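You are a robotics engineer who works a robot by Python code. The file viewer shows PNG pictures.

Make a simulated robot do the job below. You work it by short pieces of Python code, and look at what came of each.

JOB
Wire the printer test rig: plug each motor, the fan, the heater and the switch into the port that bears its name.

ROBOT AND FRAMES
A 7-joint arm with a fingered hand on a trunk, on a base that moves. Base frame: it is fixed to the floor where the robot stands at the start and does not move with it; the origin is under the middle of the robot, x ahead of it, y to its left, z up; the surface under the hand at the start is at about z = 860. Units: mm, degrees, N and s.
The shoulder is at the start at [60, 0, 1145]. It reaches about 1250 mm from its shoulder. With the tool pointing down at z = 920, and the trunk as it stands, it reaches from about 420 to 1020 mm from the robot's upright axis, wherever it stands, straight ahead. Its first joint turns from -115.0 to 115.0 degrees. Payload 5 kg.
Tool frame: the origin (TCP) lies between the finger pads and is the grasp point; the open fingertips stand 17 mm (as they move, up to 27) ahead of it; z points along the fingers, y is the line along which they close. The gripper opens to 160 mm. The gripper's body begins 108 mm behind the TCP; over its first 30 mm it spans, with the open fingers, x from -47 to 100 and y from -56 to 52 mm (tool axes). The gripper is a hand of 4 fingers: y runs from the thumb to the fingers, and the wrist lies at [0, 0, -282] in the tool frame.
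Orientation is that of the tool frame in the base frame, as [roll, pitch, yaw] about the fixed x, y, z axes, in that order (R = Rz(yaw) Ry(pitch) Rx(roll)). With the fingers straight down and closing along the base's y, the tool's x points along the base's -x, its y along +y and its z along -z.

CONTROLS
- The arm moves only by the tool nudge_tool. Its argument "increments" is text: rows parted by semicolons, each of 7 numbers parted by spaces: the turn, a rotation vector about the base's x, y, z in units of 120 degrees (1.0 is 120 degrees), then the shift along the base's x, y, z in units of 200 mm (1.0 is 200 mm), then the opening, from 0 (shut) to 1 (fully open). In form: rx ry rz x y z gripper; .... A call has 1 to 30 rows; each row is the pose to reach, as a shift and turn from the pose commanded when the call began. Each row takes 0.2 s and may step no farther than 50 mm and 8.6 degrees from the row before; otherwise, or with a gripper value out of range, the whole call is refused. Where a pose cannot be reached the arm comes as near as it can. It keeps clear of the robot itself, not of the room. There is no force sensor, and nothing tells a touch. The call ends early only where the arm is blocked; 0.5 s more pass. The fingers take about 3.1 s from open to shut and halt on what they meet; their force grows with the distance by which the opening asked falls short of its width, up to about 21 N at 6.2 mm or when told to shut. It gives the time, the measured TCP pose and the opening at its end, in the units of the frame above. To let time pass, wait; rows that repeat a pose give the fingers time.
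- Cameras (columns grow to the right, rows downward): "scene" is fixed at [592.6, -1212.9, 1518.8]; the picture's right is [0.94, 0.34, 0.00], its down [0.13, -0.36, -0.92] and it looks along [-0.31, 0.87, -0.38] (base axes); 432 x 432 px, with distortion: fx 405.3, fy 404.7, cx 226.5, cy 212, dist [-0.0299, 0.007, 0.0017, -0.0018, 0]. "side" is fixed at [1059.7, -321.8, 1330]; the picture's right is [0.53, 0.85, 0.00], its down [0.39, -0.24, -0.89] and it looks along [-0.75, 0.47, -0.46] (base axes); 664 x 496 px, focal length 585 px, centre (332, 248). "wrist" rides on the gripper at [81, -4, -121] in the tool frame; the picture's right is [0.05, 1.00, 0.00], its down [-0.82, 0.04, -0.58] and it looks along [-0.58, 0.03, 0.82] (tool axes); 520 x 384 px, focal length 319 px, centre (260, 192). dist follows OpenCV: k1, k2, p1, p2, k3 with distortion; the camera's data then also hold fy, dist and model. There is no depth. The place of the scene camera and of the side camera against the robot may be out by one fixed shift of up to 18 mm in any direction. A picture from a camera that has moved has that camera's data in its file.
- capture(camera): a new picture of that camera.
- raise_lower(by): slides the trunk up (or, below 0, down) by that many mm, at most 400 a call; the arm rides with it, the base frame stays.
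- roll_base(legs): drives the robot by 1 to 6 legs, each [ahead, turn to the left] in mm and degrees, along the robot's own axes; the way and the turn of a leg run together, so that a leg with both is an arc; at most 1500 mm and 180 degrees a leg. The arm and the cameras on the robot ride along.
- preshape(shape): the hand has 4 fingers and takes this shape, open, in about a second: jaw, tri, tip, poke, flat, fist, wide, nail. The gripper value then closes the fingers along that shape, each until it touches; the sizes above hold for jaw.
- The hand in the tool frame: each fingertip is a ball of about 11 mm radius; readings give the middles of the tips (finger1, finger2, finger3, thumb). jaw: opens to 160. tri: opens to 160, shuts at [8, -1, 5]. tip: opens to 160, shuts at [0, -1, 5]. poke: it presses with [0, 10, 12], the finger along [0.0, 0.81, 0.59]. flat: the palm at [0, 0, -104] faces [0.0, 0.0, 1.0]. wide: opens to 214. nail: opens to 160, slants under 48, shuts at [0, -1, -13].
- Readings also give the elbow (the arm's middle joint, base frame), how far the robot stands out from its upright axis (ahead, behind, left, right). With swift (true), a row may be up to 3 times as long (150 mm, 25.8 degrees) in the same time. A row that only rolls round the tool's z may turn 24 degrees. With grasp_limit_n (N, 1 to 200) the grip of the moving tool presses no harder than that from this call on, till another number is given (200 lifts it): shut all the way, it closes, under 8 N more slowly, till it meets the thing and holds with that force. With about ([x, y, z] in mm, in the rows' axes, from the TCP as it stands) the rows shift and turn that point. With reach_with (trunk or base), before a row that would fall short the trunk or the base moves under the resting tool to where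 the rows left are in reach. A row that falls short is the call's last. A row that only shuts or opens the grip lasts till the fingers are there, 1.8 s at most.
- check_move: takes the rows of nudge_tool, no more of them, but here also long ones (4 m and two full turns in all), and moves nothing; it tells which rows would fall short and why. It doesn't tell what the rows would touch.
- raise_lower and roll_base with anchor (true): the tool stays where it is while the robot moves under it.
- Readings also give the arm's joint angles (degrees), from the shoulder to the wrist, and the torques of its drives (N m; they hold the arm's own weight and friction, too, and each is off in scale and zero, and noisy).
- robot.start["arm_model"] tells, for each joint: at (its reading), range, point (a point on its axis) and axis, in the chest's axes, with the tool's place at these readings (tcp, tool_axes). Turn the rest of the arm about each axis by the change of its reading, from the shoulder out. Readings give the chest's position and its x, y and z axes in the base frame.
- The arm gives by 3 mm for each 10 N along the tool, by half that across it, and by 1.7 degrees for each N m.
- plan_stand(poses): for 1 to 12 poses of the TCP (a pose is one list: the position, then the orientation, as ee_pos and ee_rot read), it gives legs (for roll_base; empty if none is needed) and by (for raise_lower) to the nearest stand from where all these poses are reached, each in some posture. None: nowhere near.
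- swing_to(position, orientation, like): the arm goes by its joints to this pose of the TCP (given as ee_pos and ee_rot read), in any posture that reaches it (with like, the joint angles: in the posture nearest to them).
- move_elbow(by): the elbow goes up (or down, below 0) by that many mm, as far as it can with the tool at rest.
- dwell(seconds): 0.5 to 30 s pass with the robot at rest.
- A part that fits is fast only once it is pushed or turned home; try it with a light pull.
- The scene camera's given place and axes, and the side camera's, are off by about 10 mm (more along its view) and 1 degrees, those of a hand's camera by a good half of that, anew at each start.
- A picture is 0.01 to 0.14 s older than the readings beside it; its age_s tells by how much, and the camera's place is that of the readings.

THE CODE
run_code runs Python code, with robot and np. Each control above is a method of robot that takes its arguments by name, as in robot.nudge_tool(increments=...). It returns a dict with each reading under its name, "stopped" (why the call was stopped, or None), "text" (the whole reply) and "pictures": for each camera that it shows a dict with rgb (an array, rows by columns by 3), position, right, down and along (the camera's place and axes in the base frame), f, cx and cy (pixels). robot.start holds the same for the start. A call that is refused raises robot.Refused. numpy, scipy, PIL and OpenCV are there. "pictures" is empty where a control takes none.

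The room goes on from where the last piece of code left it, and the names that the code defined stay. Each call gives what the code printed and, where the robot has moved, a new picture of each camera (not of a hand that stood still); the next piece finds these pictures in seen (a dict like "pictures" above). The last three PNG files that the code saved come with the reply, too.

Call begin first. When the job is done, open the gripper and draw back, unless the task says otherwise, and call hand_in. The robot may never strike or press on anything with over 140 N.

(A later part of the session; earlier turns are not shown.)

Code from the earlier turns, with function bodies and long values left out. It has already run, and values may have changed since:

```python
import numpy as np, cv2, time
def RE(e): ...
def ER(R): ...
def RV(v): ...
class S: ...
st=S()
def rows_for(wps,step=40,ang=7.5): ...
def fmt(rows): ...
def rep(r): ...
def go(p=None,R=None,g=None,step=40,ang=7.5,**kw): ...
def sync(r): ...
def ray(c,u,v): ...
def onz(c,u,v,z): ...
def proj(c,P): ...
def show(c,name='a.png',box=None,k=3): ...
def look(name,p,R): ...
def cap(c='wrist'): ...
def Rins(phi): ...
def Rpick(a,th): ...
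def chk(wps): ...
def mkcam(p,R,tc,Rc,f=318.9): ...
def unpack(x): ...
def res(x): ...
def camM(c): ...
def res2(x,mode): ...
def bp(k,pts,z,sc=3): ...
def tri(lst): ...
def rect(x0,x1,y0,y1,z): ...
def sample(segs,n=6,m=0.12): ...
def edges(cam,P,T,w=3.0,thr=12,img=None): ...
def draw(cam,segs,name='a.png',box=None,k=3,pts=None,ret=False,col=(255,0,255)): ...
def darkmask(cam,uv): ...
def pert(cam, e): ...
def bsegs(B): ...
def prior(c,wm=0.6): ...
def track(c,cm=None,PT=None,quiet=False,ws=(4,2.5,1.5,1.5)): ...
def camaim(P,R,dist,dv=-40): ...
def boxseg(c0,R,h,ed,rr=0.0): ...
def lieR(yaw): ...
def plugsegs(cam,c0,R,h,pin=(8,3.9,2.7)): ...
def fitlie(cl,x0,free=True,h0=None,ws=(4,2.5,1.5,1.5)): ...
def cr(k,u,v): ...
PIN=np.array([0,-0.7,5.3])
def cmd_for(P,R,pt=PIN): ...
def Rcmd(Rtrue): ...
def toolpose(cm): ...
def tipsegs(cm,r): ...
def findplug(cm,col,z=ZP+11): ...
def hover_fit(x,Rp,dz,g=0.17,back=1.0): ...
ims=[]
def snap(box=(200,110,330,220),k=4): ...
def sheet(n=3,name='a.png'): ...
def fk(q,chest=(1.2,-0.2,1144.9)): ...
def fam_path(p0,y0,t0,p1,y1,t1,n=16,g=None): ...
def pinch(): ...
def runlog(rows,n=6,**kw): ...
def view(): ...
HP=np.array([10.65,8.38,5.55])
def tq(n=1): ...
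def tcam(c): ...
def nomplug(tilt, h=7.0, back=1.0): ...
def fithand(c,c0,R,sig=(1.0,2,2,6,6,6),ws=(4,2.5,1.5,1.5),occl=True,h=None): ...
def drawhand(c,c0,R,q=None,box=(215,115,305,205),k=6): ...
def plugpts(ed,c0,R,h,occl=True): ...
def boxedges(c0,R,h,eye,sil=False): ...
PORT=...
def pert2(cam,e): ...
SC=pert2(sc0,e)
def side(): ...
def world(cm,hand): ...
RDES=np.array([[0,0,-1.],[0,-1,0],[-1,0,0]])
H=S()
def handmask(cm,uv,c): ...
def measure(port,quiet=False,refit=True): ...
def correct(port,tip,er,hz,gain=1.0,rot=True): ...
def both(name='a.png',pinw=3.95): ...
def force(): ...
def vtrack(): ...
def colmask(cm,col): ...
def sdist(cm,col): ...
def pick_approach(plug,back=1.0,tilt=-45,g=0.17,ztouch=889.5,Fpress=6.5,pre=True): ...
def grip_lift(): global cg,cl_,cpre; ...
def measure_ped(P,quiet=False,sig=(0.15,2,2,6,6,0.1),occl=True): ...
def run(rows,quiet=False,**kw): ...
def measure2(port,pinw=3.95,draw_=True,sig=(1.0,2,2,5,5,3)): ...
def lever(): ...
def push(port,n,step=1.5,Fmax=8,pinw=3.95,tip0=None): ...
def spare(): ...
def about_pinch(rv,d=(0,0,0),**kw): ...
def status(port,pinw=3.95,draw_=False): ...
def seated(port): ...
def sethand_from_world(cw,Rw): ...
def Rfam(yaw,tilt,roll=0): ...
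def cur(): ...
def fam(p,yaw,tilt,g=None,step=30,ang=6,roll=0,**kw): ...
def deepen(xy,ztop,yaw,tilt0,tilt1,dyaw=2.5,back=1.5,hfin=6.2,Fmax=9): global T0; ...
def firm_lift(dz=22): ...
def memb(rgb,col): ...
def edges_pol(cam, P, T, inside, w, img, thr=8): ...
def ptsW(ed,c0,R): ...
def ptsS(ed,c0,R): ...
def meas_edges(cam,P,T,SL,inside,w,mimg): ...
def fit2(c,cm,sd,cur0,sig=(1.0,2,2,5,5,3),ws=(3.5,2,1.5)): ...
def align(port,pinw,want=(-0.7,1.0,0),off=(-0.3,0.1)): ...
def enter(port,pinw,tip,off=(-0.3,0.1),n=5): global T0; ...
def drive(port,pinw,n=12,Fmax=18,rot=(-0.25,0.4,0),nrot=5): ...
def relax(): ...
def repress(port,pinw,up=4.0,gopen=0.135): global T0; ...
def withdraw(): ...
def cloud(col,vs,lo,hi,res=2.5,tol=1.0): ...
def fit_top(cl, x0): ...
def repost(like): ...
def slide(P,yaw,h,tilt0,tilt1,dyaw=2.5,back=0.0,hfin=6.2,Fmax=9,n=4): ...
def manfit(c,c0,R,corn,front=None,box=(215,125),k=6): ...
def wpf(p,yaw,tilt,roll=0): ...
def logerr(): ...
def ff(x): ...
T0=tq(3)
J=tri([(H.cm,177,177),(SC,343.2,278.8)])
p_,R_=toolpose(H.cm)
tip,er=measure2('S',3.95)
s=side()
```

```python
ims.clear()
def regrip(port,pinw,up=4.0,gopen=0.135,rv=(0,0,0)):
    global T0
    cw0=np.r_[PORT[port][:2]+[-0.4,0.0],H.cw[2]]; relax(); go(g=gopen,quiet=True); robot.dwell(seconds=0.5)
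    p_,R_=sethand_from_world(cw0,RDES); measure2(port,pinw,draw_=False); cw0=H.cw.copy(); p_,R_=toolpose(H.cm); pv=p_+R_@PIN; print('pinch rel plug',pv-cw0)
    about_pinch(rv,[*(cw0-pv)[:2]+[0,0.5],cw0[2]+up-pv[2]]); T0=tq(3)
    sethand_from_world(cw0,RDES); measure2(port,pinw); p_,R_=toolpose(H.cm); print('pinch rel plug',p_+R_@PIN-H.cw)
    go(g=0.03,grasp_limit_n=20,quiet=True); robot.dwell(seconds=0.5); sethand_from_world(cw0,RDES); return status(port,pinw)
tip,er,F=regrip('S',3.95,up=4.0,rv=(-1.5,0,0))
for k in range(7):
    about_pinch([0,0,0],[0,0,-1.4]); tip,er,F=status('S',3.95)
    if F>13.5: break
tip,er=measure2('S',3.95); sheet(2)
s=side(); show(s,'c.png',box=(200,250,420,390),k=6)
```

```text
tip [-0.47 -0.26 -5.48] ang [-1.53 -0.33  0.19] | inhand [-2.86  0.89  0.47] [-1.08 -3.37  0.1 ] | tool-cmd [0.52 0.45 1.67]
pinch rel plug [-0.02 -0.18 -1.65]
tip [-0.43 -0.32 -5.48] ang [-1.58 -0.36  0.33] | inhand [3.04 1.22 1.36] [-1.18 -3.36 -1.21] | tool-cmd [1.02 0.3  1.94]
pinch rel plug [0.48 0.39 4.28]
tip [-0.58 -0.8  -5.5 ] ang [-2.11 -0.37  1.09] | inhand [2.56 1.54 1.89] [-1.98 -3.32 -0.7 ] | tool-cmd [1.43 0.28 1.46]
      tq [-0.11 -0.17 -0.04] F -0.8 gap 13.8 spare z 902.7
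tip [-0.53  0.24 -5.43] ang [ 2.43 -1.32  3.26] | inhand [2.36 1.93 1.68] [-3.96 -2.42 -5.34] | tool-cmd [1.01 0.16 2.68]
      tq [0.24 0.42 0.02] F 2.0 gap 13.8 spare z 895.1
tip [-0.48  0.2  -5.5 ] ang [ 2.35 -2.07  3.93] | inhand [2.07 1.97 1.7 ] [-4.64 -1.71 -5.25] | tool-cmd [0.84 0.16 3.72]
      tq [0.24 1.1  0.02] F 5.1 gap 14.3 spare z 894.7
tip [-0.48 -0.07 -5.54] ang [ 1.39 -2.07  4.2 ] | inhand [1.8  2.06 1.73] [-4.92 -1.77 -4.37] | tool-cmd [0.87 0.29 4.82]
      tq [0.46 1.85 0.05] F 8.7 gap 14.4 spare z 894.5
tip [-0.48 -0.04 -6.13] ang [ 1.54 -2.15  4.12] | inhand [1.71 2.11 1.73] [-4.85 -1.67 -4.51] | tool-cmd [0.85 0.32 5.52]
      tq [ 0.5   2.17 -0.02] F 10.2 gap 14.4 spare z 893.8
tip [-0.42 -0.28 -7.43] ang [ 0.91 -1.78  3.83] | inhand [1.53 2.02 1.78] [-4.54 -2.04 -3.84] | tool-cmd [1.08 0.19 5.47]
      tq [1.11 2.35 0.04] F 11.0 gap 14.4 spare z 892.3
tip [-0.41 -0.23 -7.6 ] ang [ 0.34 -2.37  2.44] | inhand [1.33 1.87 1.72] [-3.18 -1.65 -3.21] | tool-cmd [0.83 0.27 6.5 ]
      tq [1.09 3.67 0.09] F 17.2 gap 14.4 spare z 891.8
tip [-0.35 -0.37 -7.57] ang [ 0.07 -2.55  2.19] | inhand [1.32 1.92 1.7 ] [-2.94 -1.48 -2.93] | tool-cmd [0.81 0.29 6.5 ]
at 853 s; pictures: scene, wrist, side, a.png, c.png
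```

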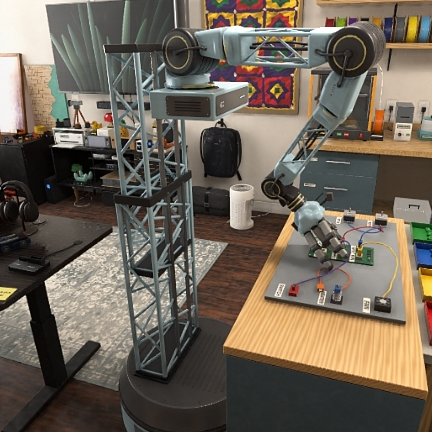

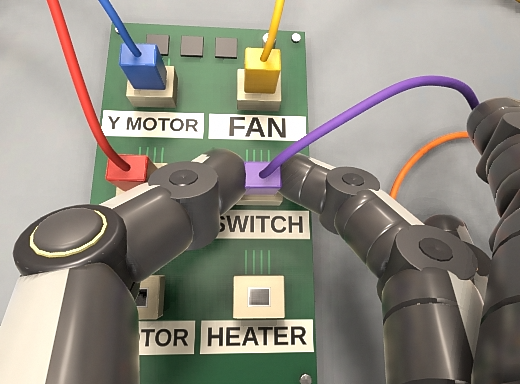

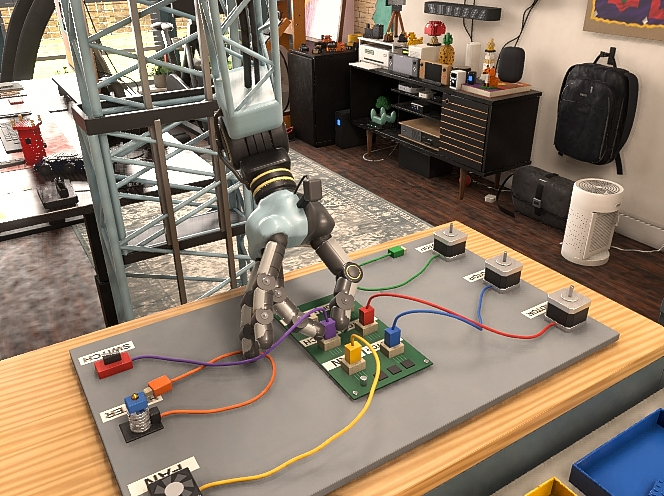

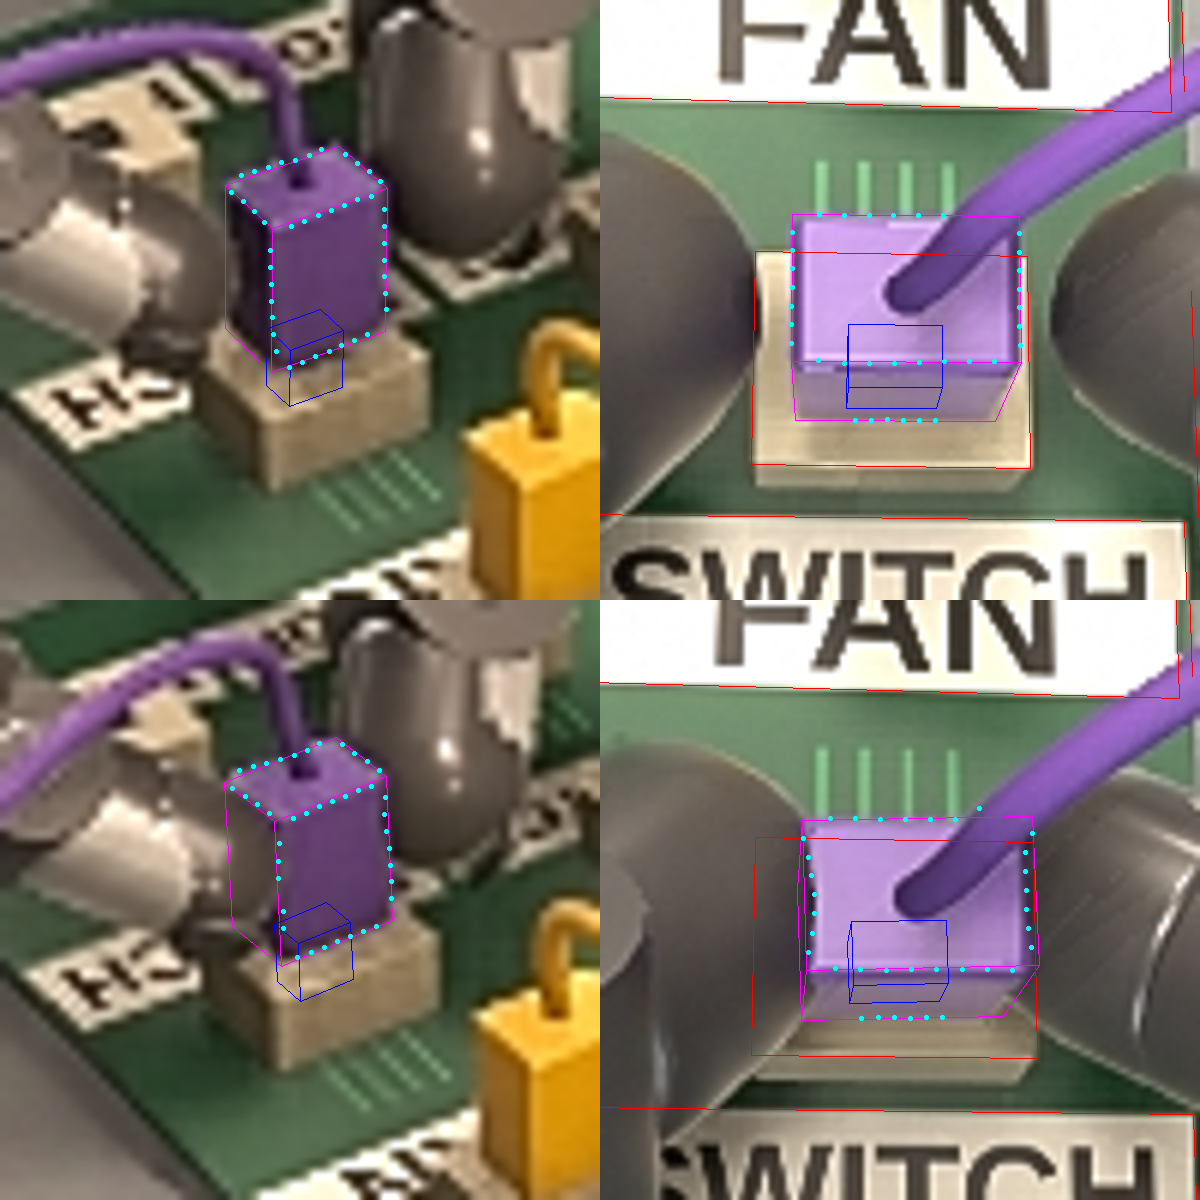

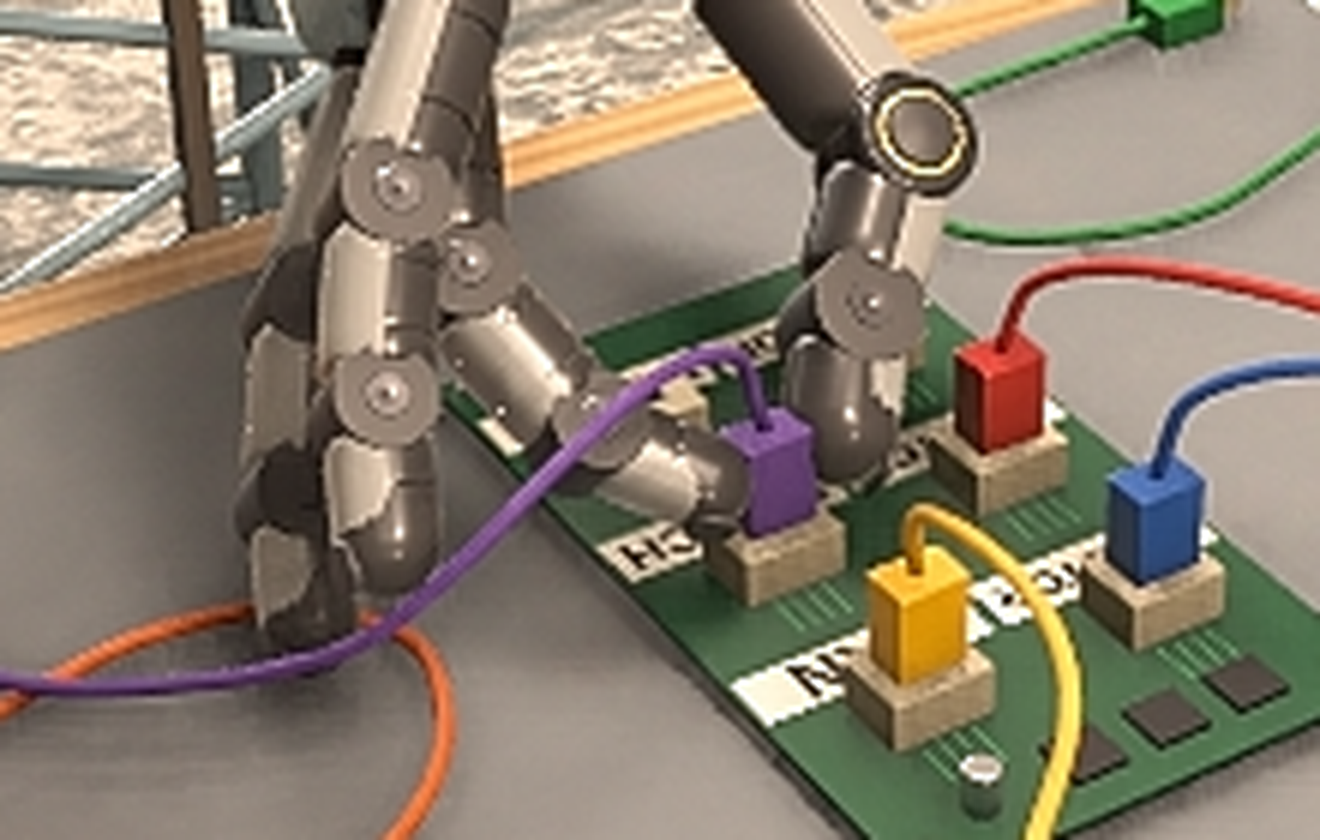

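```python
ims.clear()
about_pinch([-0.5,1.0,-0.7],[0.6,0,0.3]); tip,er,F=status('S',3.95)
about_pinch([-0.5,1.0,-0.7],[0.5,0,0.0]); tip,er,F=status('S',3.95)
if F<15: about_pinch([0,0,0],[0.0,0,-0.8]); tip,er,F=status('S',3.95)
cw0=np.r_[PORT['S'][:2]+[-0.4,0],H.cw[2]]
relax(); go(g=0.135,quiet=True); robot.dwell(seconds=0.5)
sethand_from_world(cw0,RDES); tip,er=measure2('S',3.95); sheet(2)
s=side(); show(s,'c.png',box=(200,250,420,390),k=6)
```

```text
tip [-0.42 -0.34 -7.6 ] ang [ 0.56 -1.37  1.82] | inhand [1.38 1.81 1.76] [-3.21 -1.67 -3.91] | tool-cmd [0.64 0.05 6.23]
      tq [ 1.98  2.46 -0.09] F 11.7 gap 14.5 spare z 893.1
tip [-0.51 -0.3  -7.69] ang [ 0.48 -0.2   0.93] | inhand [1.31 1.9  1.78] [-3.03 -1.69 -4.2 ] | tool-cmd [0.53 0.22 6.05]
      tq [1.21 2.77 0.07] F 13.4 gap 14.5 spare z 894.1
tip [-0.63 -0.69 -7.88] ang [-0.66  1.04  0.23] | inhand [1.18 1.91 1.98] [-2.39 -3.   -3.04] | tool-cmd [1.04 0.2  6.53]
      tq [1.71 3.07 0.02] F 14.8 gap 14.5 spare z 893.7
tip [-0.57 -0.56 -7.88] ang [-1.01  1.41  0.03] | inhand [1.81 0.51 2.08] [-2.22 -3.05 -2.75] | tool-cmd [ 1.28 -0.9   1.94]
at 861 s; pictures: scene, wrist, side, a.png, c.png
```

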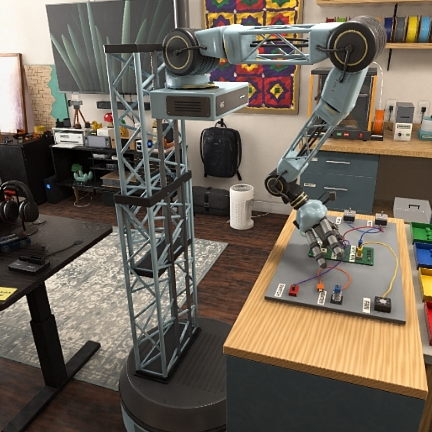

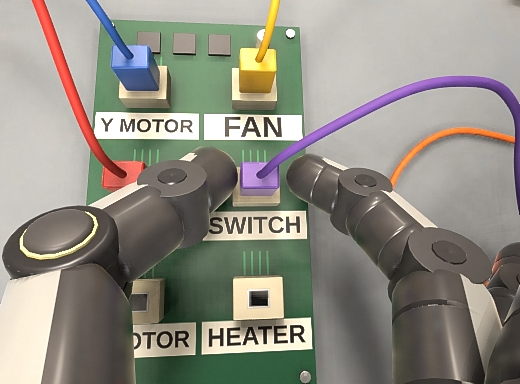

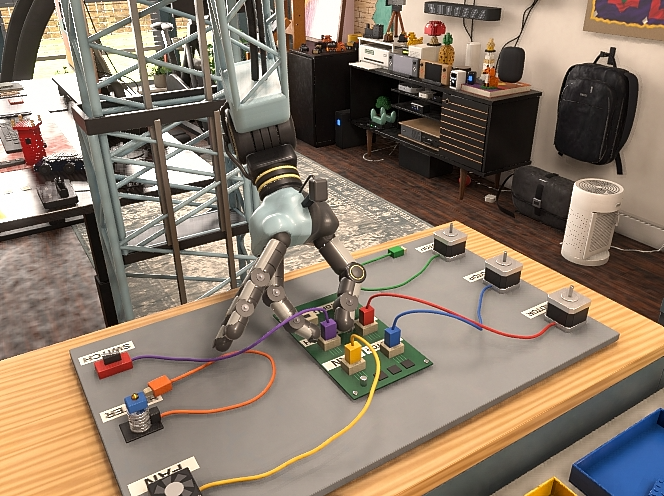

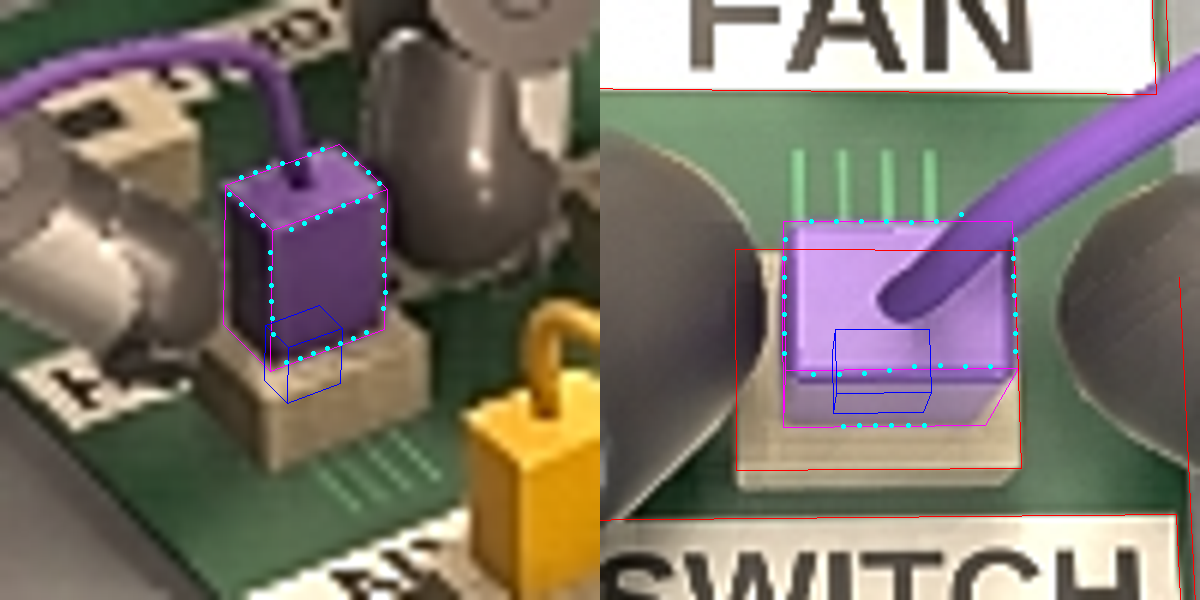

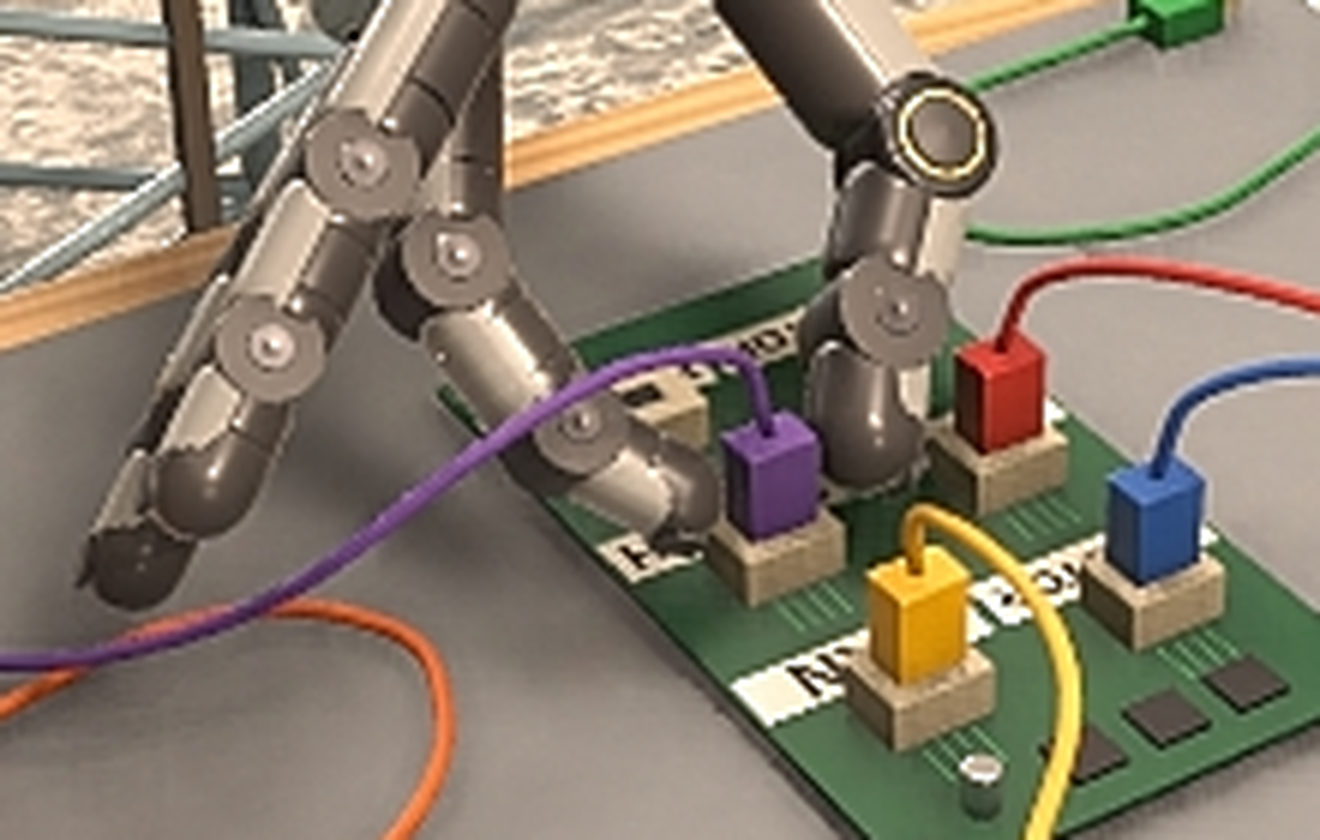

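```python
ims.clear(); withdraw(); s=side(); show(s,'c.png',box=(90,230,480,450),k=3.5)
path=[([510,10,990],0,25),([480,100,990],-5,10),([440,190,980],-10,5)]
chk([wpf(*p) for p in path]+[wpf([420,200,975],-50,-20),wpf([404,203,940],-90,-41),wpf([404,203,889],-90,-41),wpf([448,274,950],-90,-41),wpf([448,274,937],-88,-50)])
for p in path:
    r=fam(*p,g=0.16,step=20,ang=5,quiet=True); print(r['joint angles'])
v5=view(); pg=fit_top([v5],[404,203,90]); print(pg); draw(v5,plugsegs(v5,pg[:3],lieR(pg[3]),HP),k=2)
```

```text
every row is in reach
fingertips at the last pose, as now bent (base frame): [[324.0, 234.0, 928.0], [426.0, 273.0, 937.0], [323.0, 272.0, 974.0], [471.0, 273.0, 939.0]]
[14.4, 61.4, 14.5, 141.3, 11.5, -47.7, 69.9]
[0.5, 56.8, 15.9, 136.7, 35.3, -27.2, 68.4]
[-11.7, 57.9, 16.9, 133.8, 49.7, -22.4, 71.9]
[403.57 203.03 882.6   89.35]
at 868 s; pictures: scene, wrist, side, c.png, a.png
```

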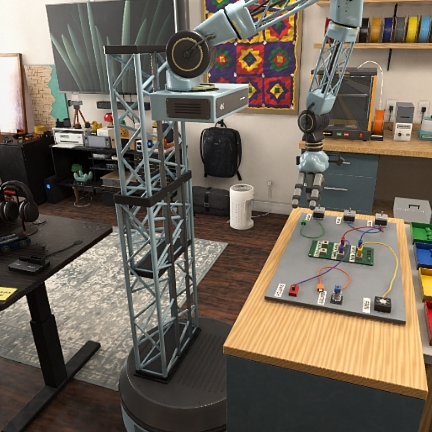

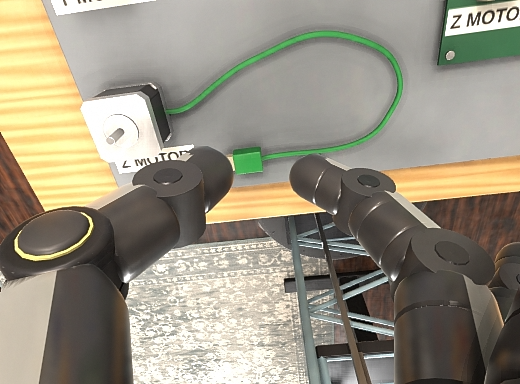

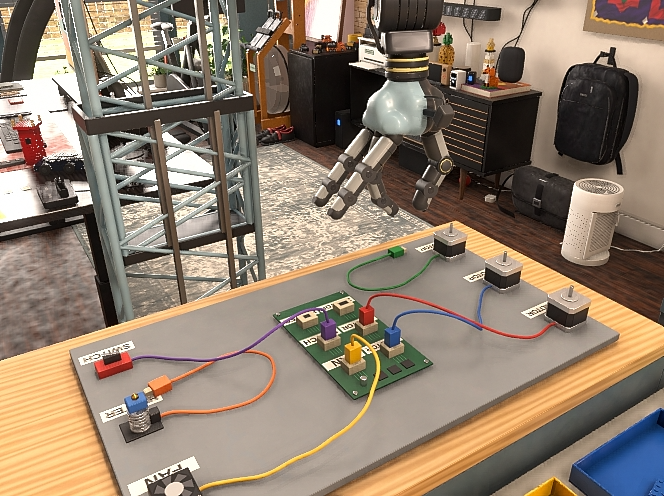

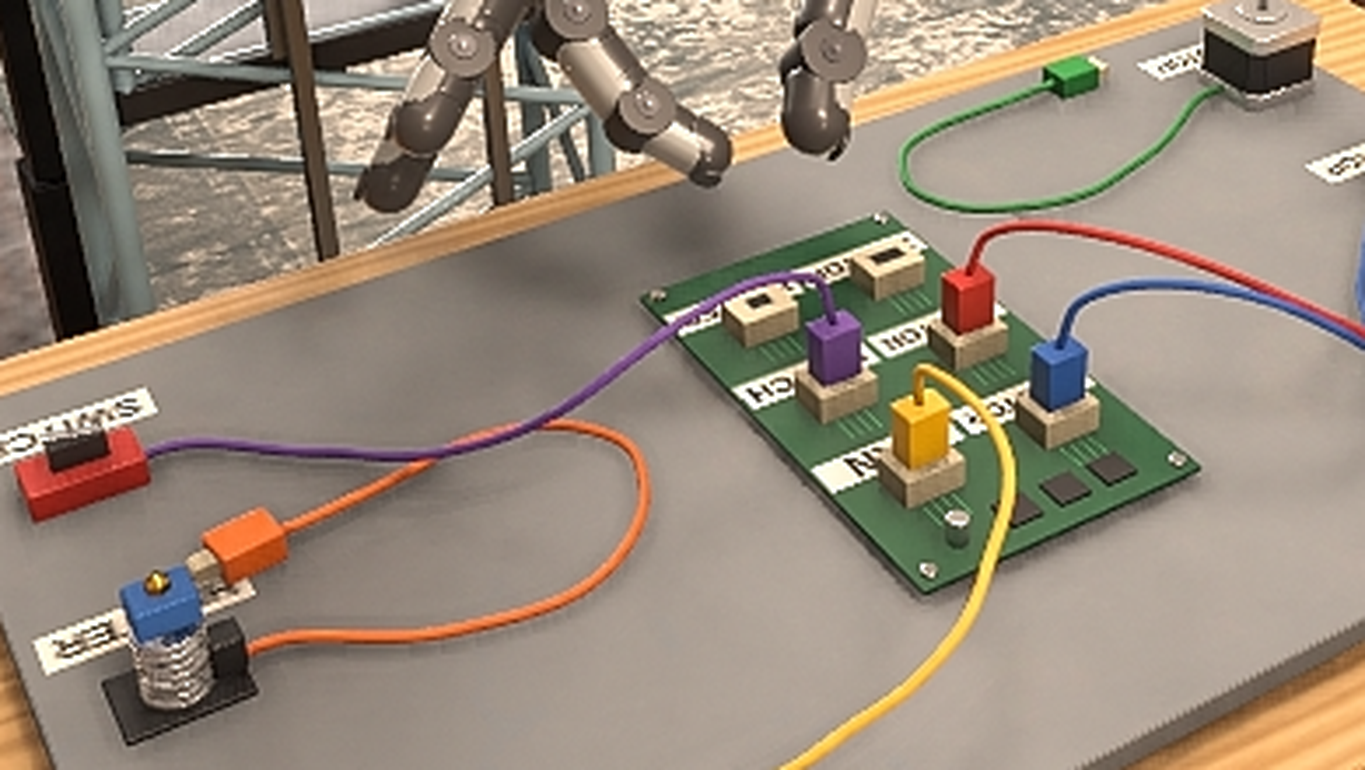

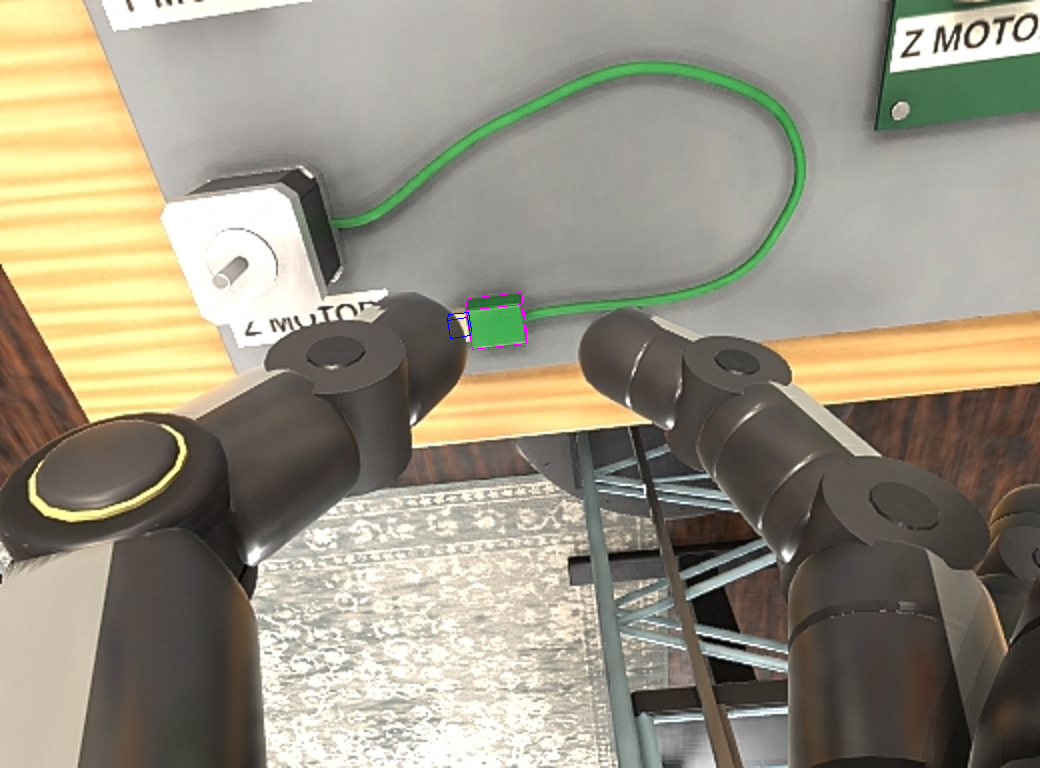

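```python
ims.clear(); H.col='green'
for p in [([440,195,980],-20,-14),([425,200,972],-52,-30),([404,202,950],-90,-41)]:
    r=fam(*p,step=15,ang=5,quiet=True); print(r['joint angles'])
t,yaw=pick_approach(pg,tilt=-41,Fpress=3.5,back=1.5,g=0.145,ztouch=889.0); print(st.last['joint angles'])
snap(box=(200,100,330,210)); sheet(2)
s=side(); show(s,'c.png',box=(280,130,520,330),k=5)
```

```text
[-27.9, 56.9, -7.4, 124.2, 59.7, 18.4, 73.4]
[-13.0, 61.4, -2.1, 123.7, 73.1, 29.7, 79.4]
[2.9, 70.7, 4.3, 132.4, 116.2, 41.8, 54.4]
plug rel pinch (a,w,z) -0.4510941634225554 2.413115441107937 -17.822992707307776 yaw 1.1630159475823802 ee-cmd [0.88 0.24 0.6 ]
   2.5 [ 0.03  0.04 -0.06] F 0.2 895.9
   1.5 [ 0.03 -0.1  -0.06] F 0.5 894.8
   0.5 [ 0.11 -0.28  0.09] F 1.5 894.6
   -0.5 [ 0.39 -0.73  0.11] F 3.9 894.3
[2.3, 78.5, 3.5, 127.0, 118.6, 43.8, 51.5]
at 884 s; pictures: scene, wrist, side, a.png, c.png
```

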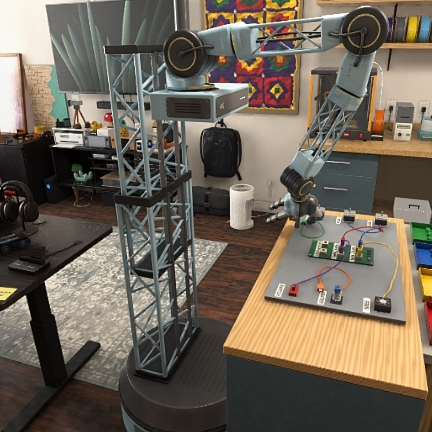

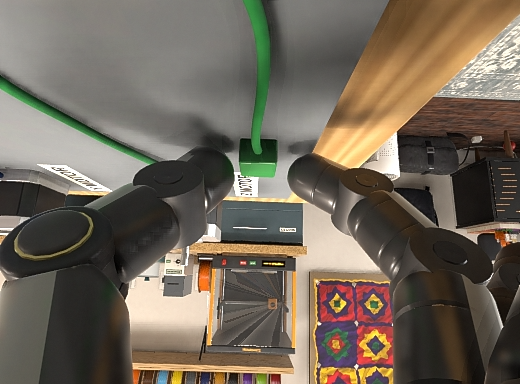

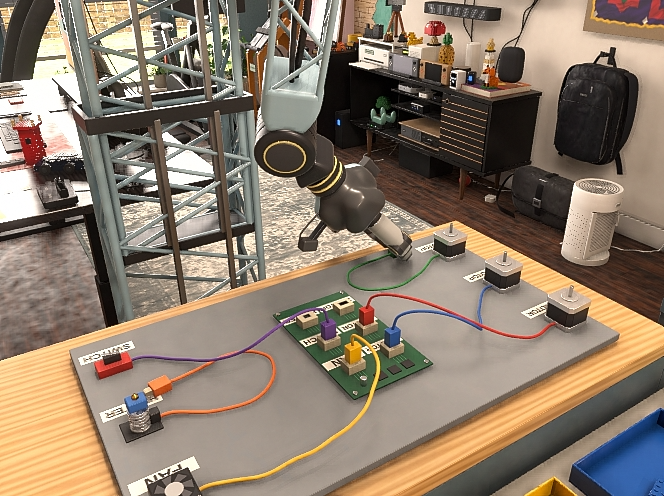

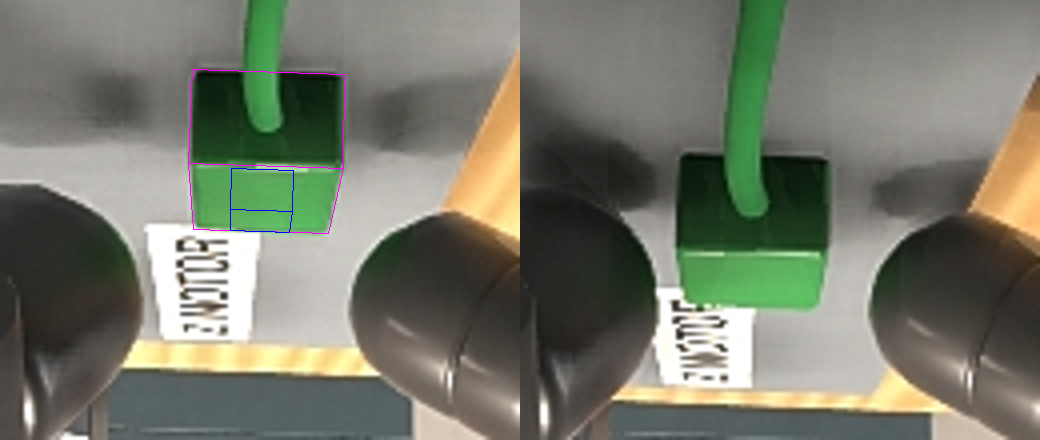

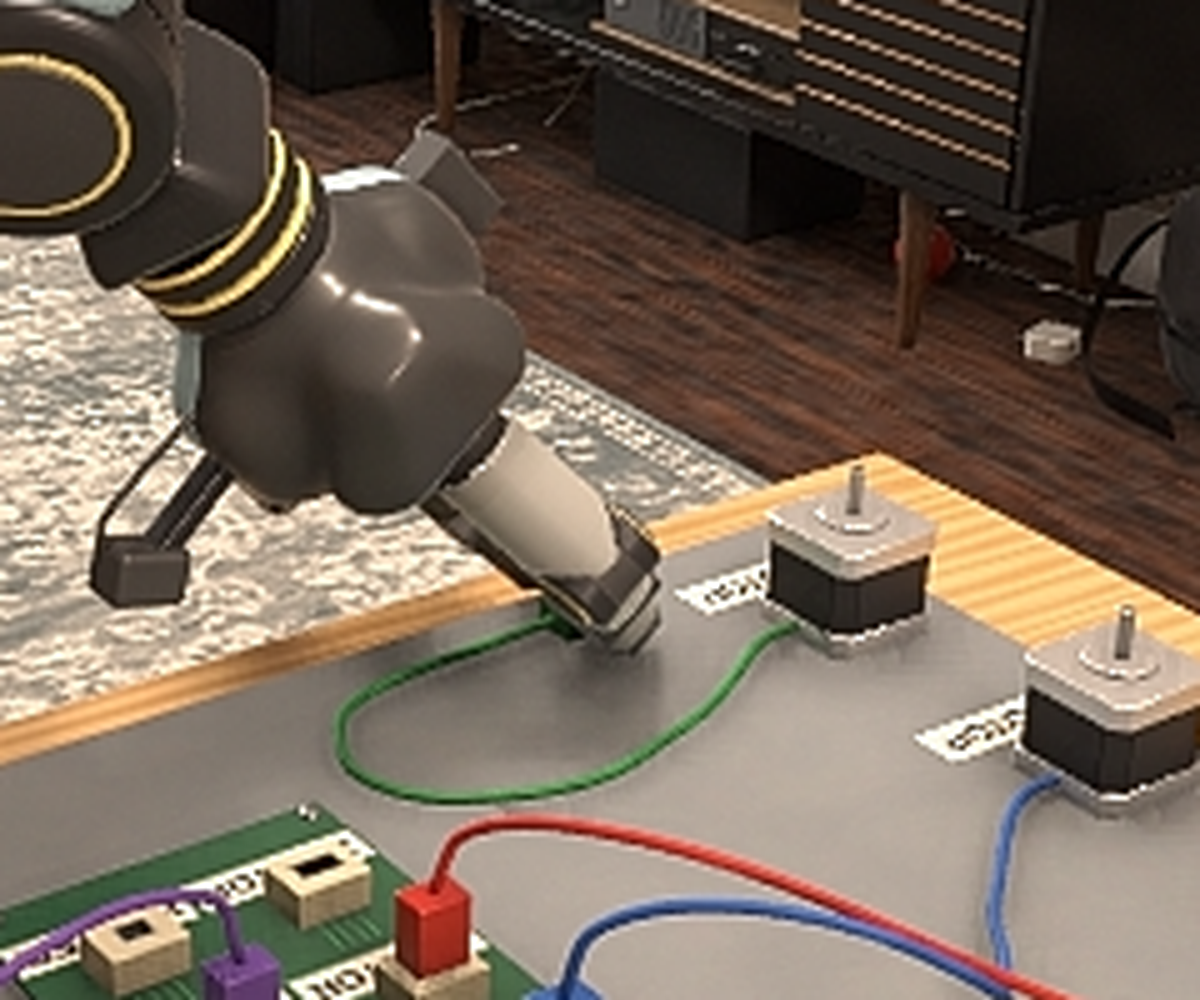

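```python
ims.clear()
p0,y0,t0,_=cur(); fam(p0+[1.0,0,-0.4],y0,t0,quiet=True)
grip_lift(); ims.pop(0)
p0,y0,t0,_=cur(); print(p0)
fam(p0+[0,0,22],y0,t0,step=4,quiet=True); c=snap(); print(st.last['finger_gap']); sheet(3)
```

```text
12.3 [[29.6, 111.3, -3.6], [0.9, 15.7, 6.0], [-30.0, 109.8, -3.8], [-0.3, -19.8, 4.3]]
[402.14 201.56 898.1 ]
12.3
at 890 s; pictures: scene, wrist, side, a.png
```

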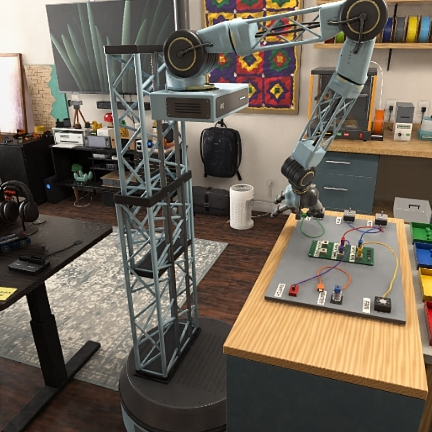

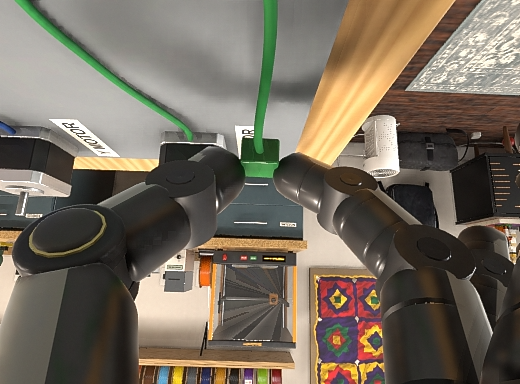

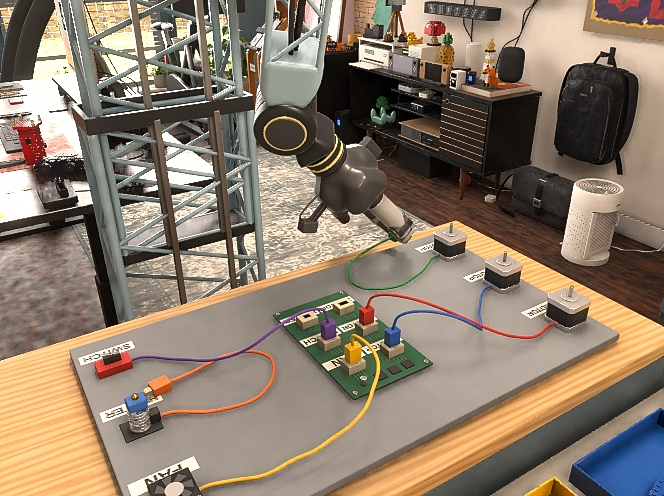

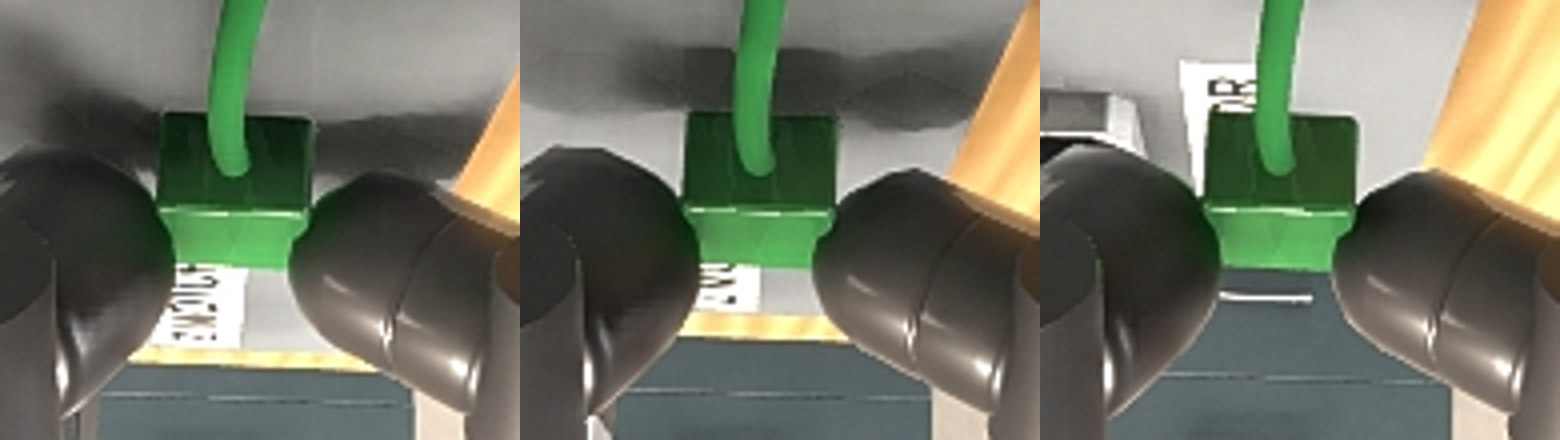

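```python
ims.clear(); SH=np.array([448.2,274.6,932.0])
fam([408,205,960],-90,-41,step=6,quiet=True)
r=fam([440,245,962],-86,-41,step=7,quiet=True); cm=view(); ims.append(draw(cm,[(SH,SH-[0,0,16])],box=(200,80,320,200),k=4.5,ret=True)); cA=cm
r=fam([447.5,273,960],-85,-41,step=6,quiet=True); cm=view(); ims.append(draw(cm,[(SH,SH-[0,0,16])],box=(200,80,320,200),k=4.5,ret=True)); cB=cm
print(r['joint angles'],r['finger_gap']); p_,R_=toolpose(cm); print(p_+R_@PIN-pinch())
s=side(); ims.append(draw(s,[(SH,SH-[0,0,16])],box=(420,190,480,250),k=9,ret=True)); sheet(3)
```

```text
[-1.2, 68.2, 10.1, 126.3, 111.7, 34.3, 64.0] 12.3
[-0.78  0.13 -0.12]
at 896 s; pictures: scene, wrist, side, a.png
```

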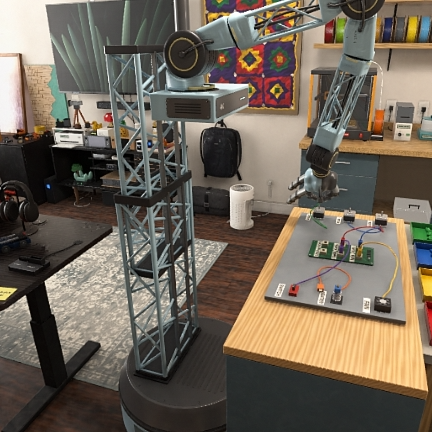

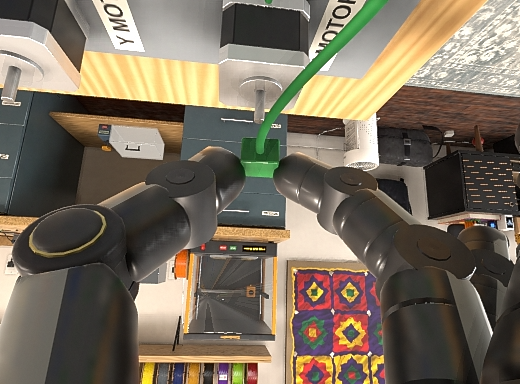

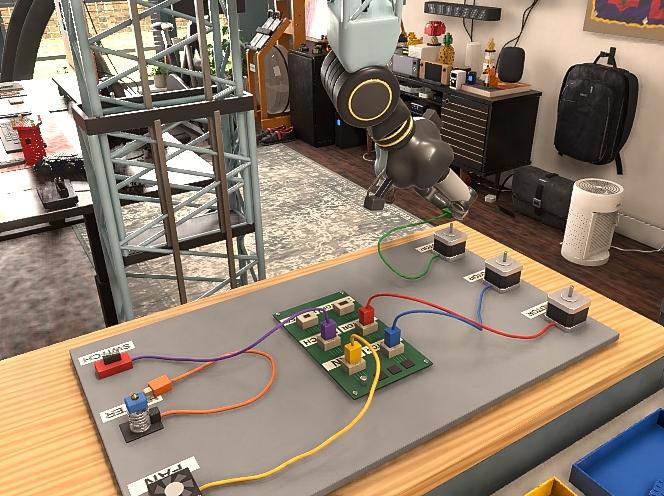

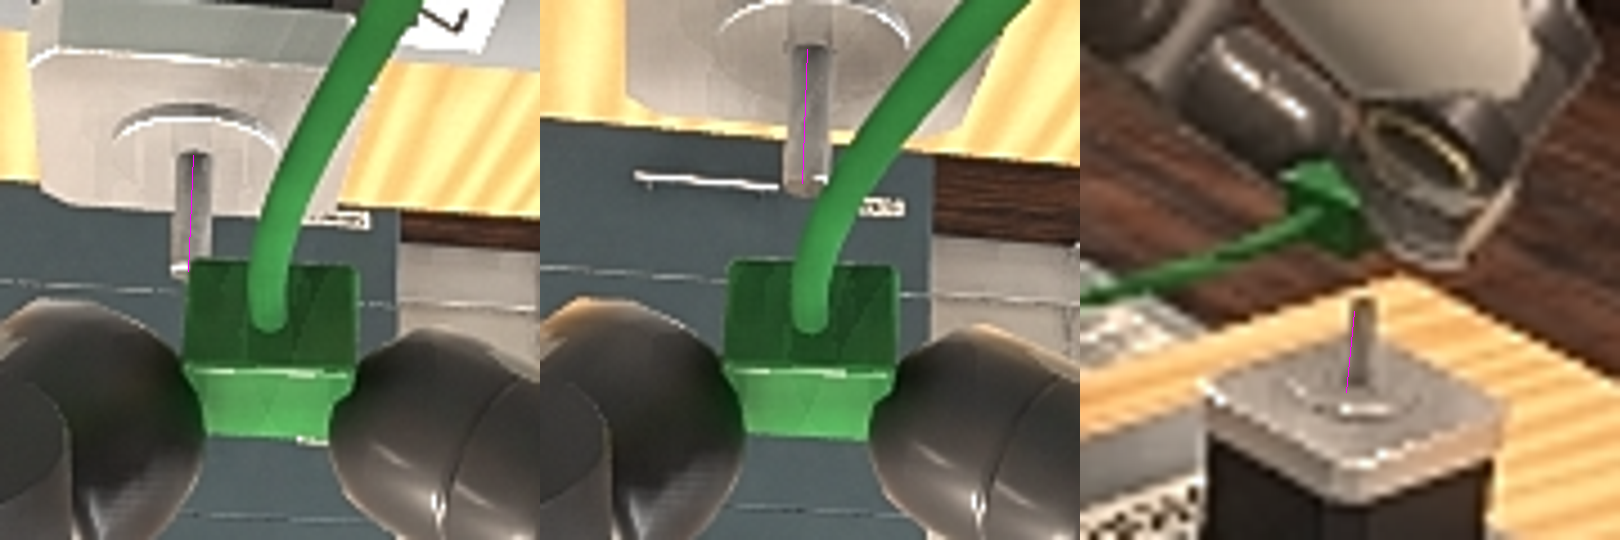

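```python
ims.clear(); bx=(200,100,330,210)
P=np.array([448.6,275.8,932.0]); yaw=-85
fam(P+[0,0,22],yaw,-41,step=4,quiet=True); fam(P+[0,0,17.5],yaw,-41,step=4,quiet=True); T0=tq(3)
for h in (15.5,14.4,13.3,12.2,11.1):
    r=fam(P+[0,0,h],yaw,-41,quiet=True); d=tq(2)-T0; F=abs(d[5])/lever(); print('h',h,'F %.1f'%F,d[3:],r['finger_gap'])
    if F>1.6: break
snap(box=bx)
if F>1.6:
    slide(P,yaw,h,-41,-48,dyaw=1.5,back=1.5,hfin=h-7.3,Fmax=8)
sheet(3); print(st.last['fingertips'])
```

```text
h 15.5 F 0.0 [ 0.41 -0.02  0.   -0.  ] 12.3
h 14.4 F 0.0 [ 0.72  0.07 -0.   -0.08] 12.3
h 13.3 F 0.7 [ 0.93  0.12 -0.12  0.01] 12.3
h 12.2 F 4.3 [-0.04  0.12 -0.81  0.05] 12.5
h 10.4 F 0.9 [ 0.02 -0.18 -0.16] ee-cmd [ 0.03 -2.18  1.33] 10.8
h 8.5 F 0.1 [0.1  0.03 0.06] ee-cmd [ 0.36 -0.79 -0.73] 10.5
h 6.7 F 0.3 [-0.08  0.07 -0.08] ee-cmd [-0.11 -1.7  -0.49] 10.4
h 4.9 F 0.7 [-0.08  0.14  0.08] ee-cmd [ 0.32 -0.71  0.65] 10.4
[[30.0, 119.6, -10.9], [0.1, 15.6, 6.4], [-30.1, 120.2, -11.7], [0.7, -18.9, 3.4]]
at 912 s; pictures: scene, wrist, side, a.png
```

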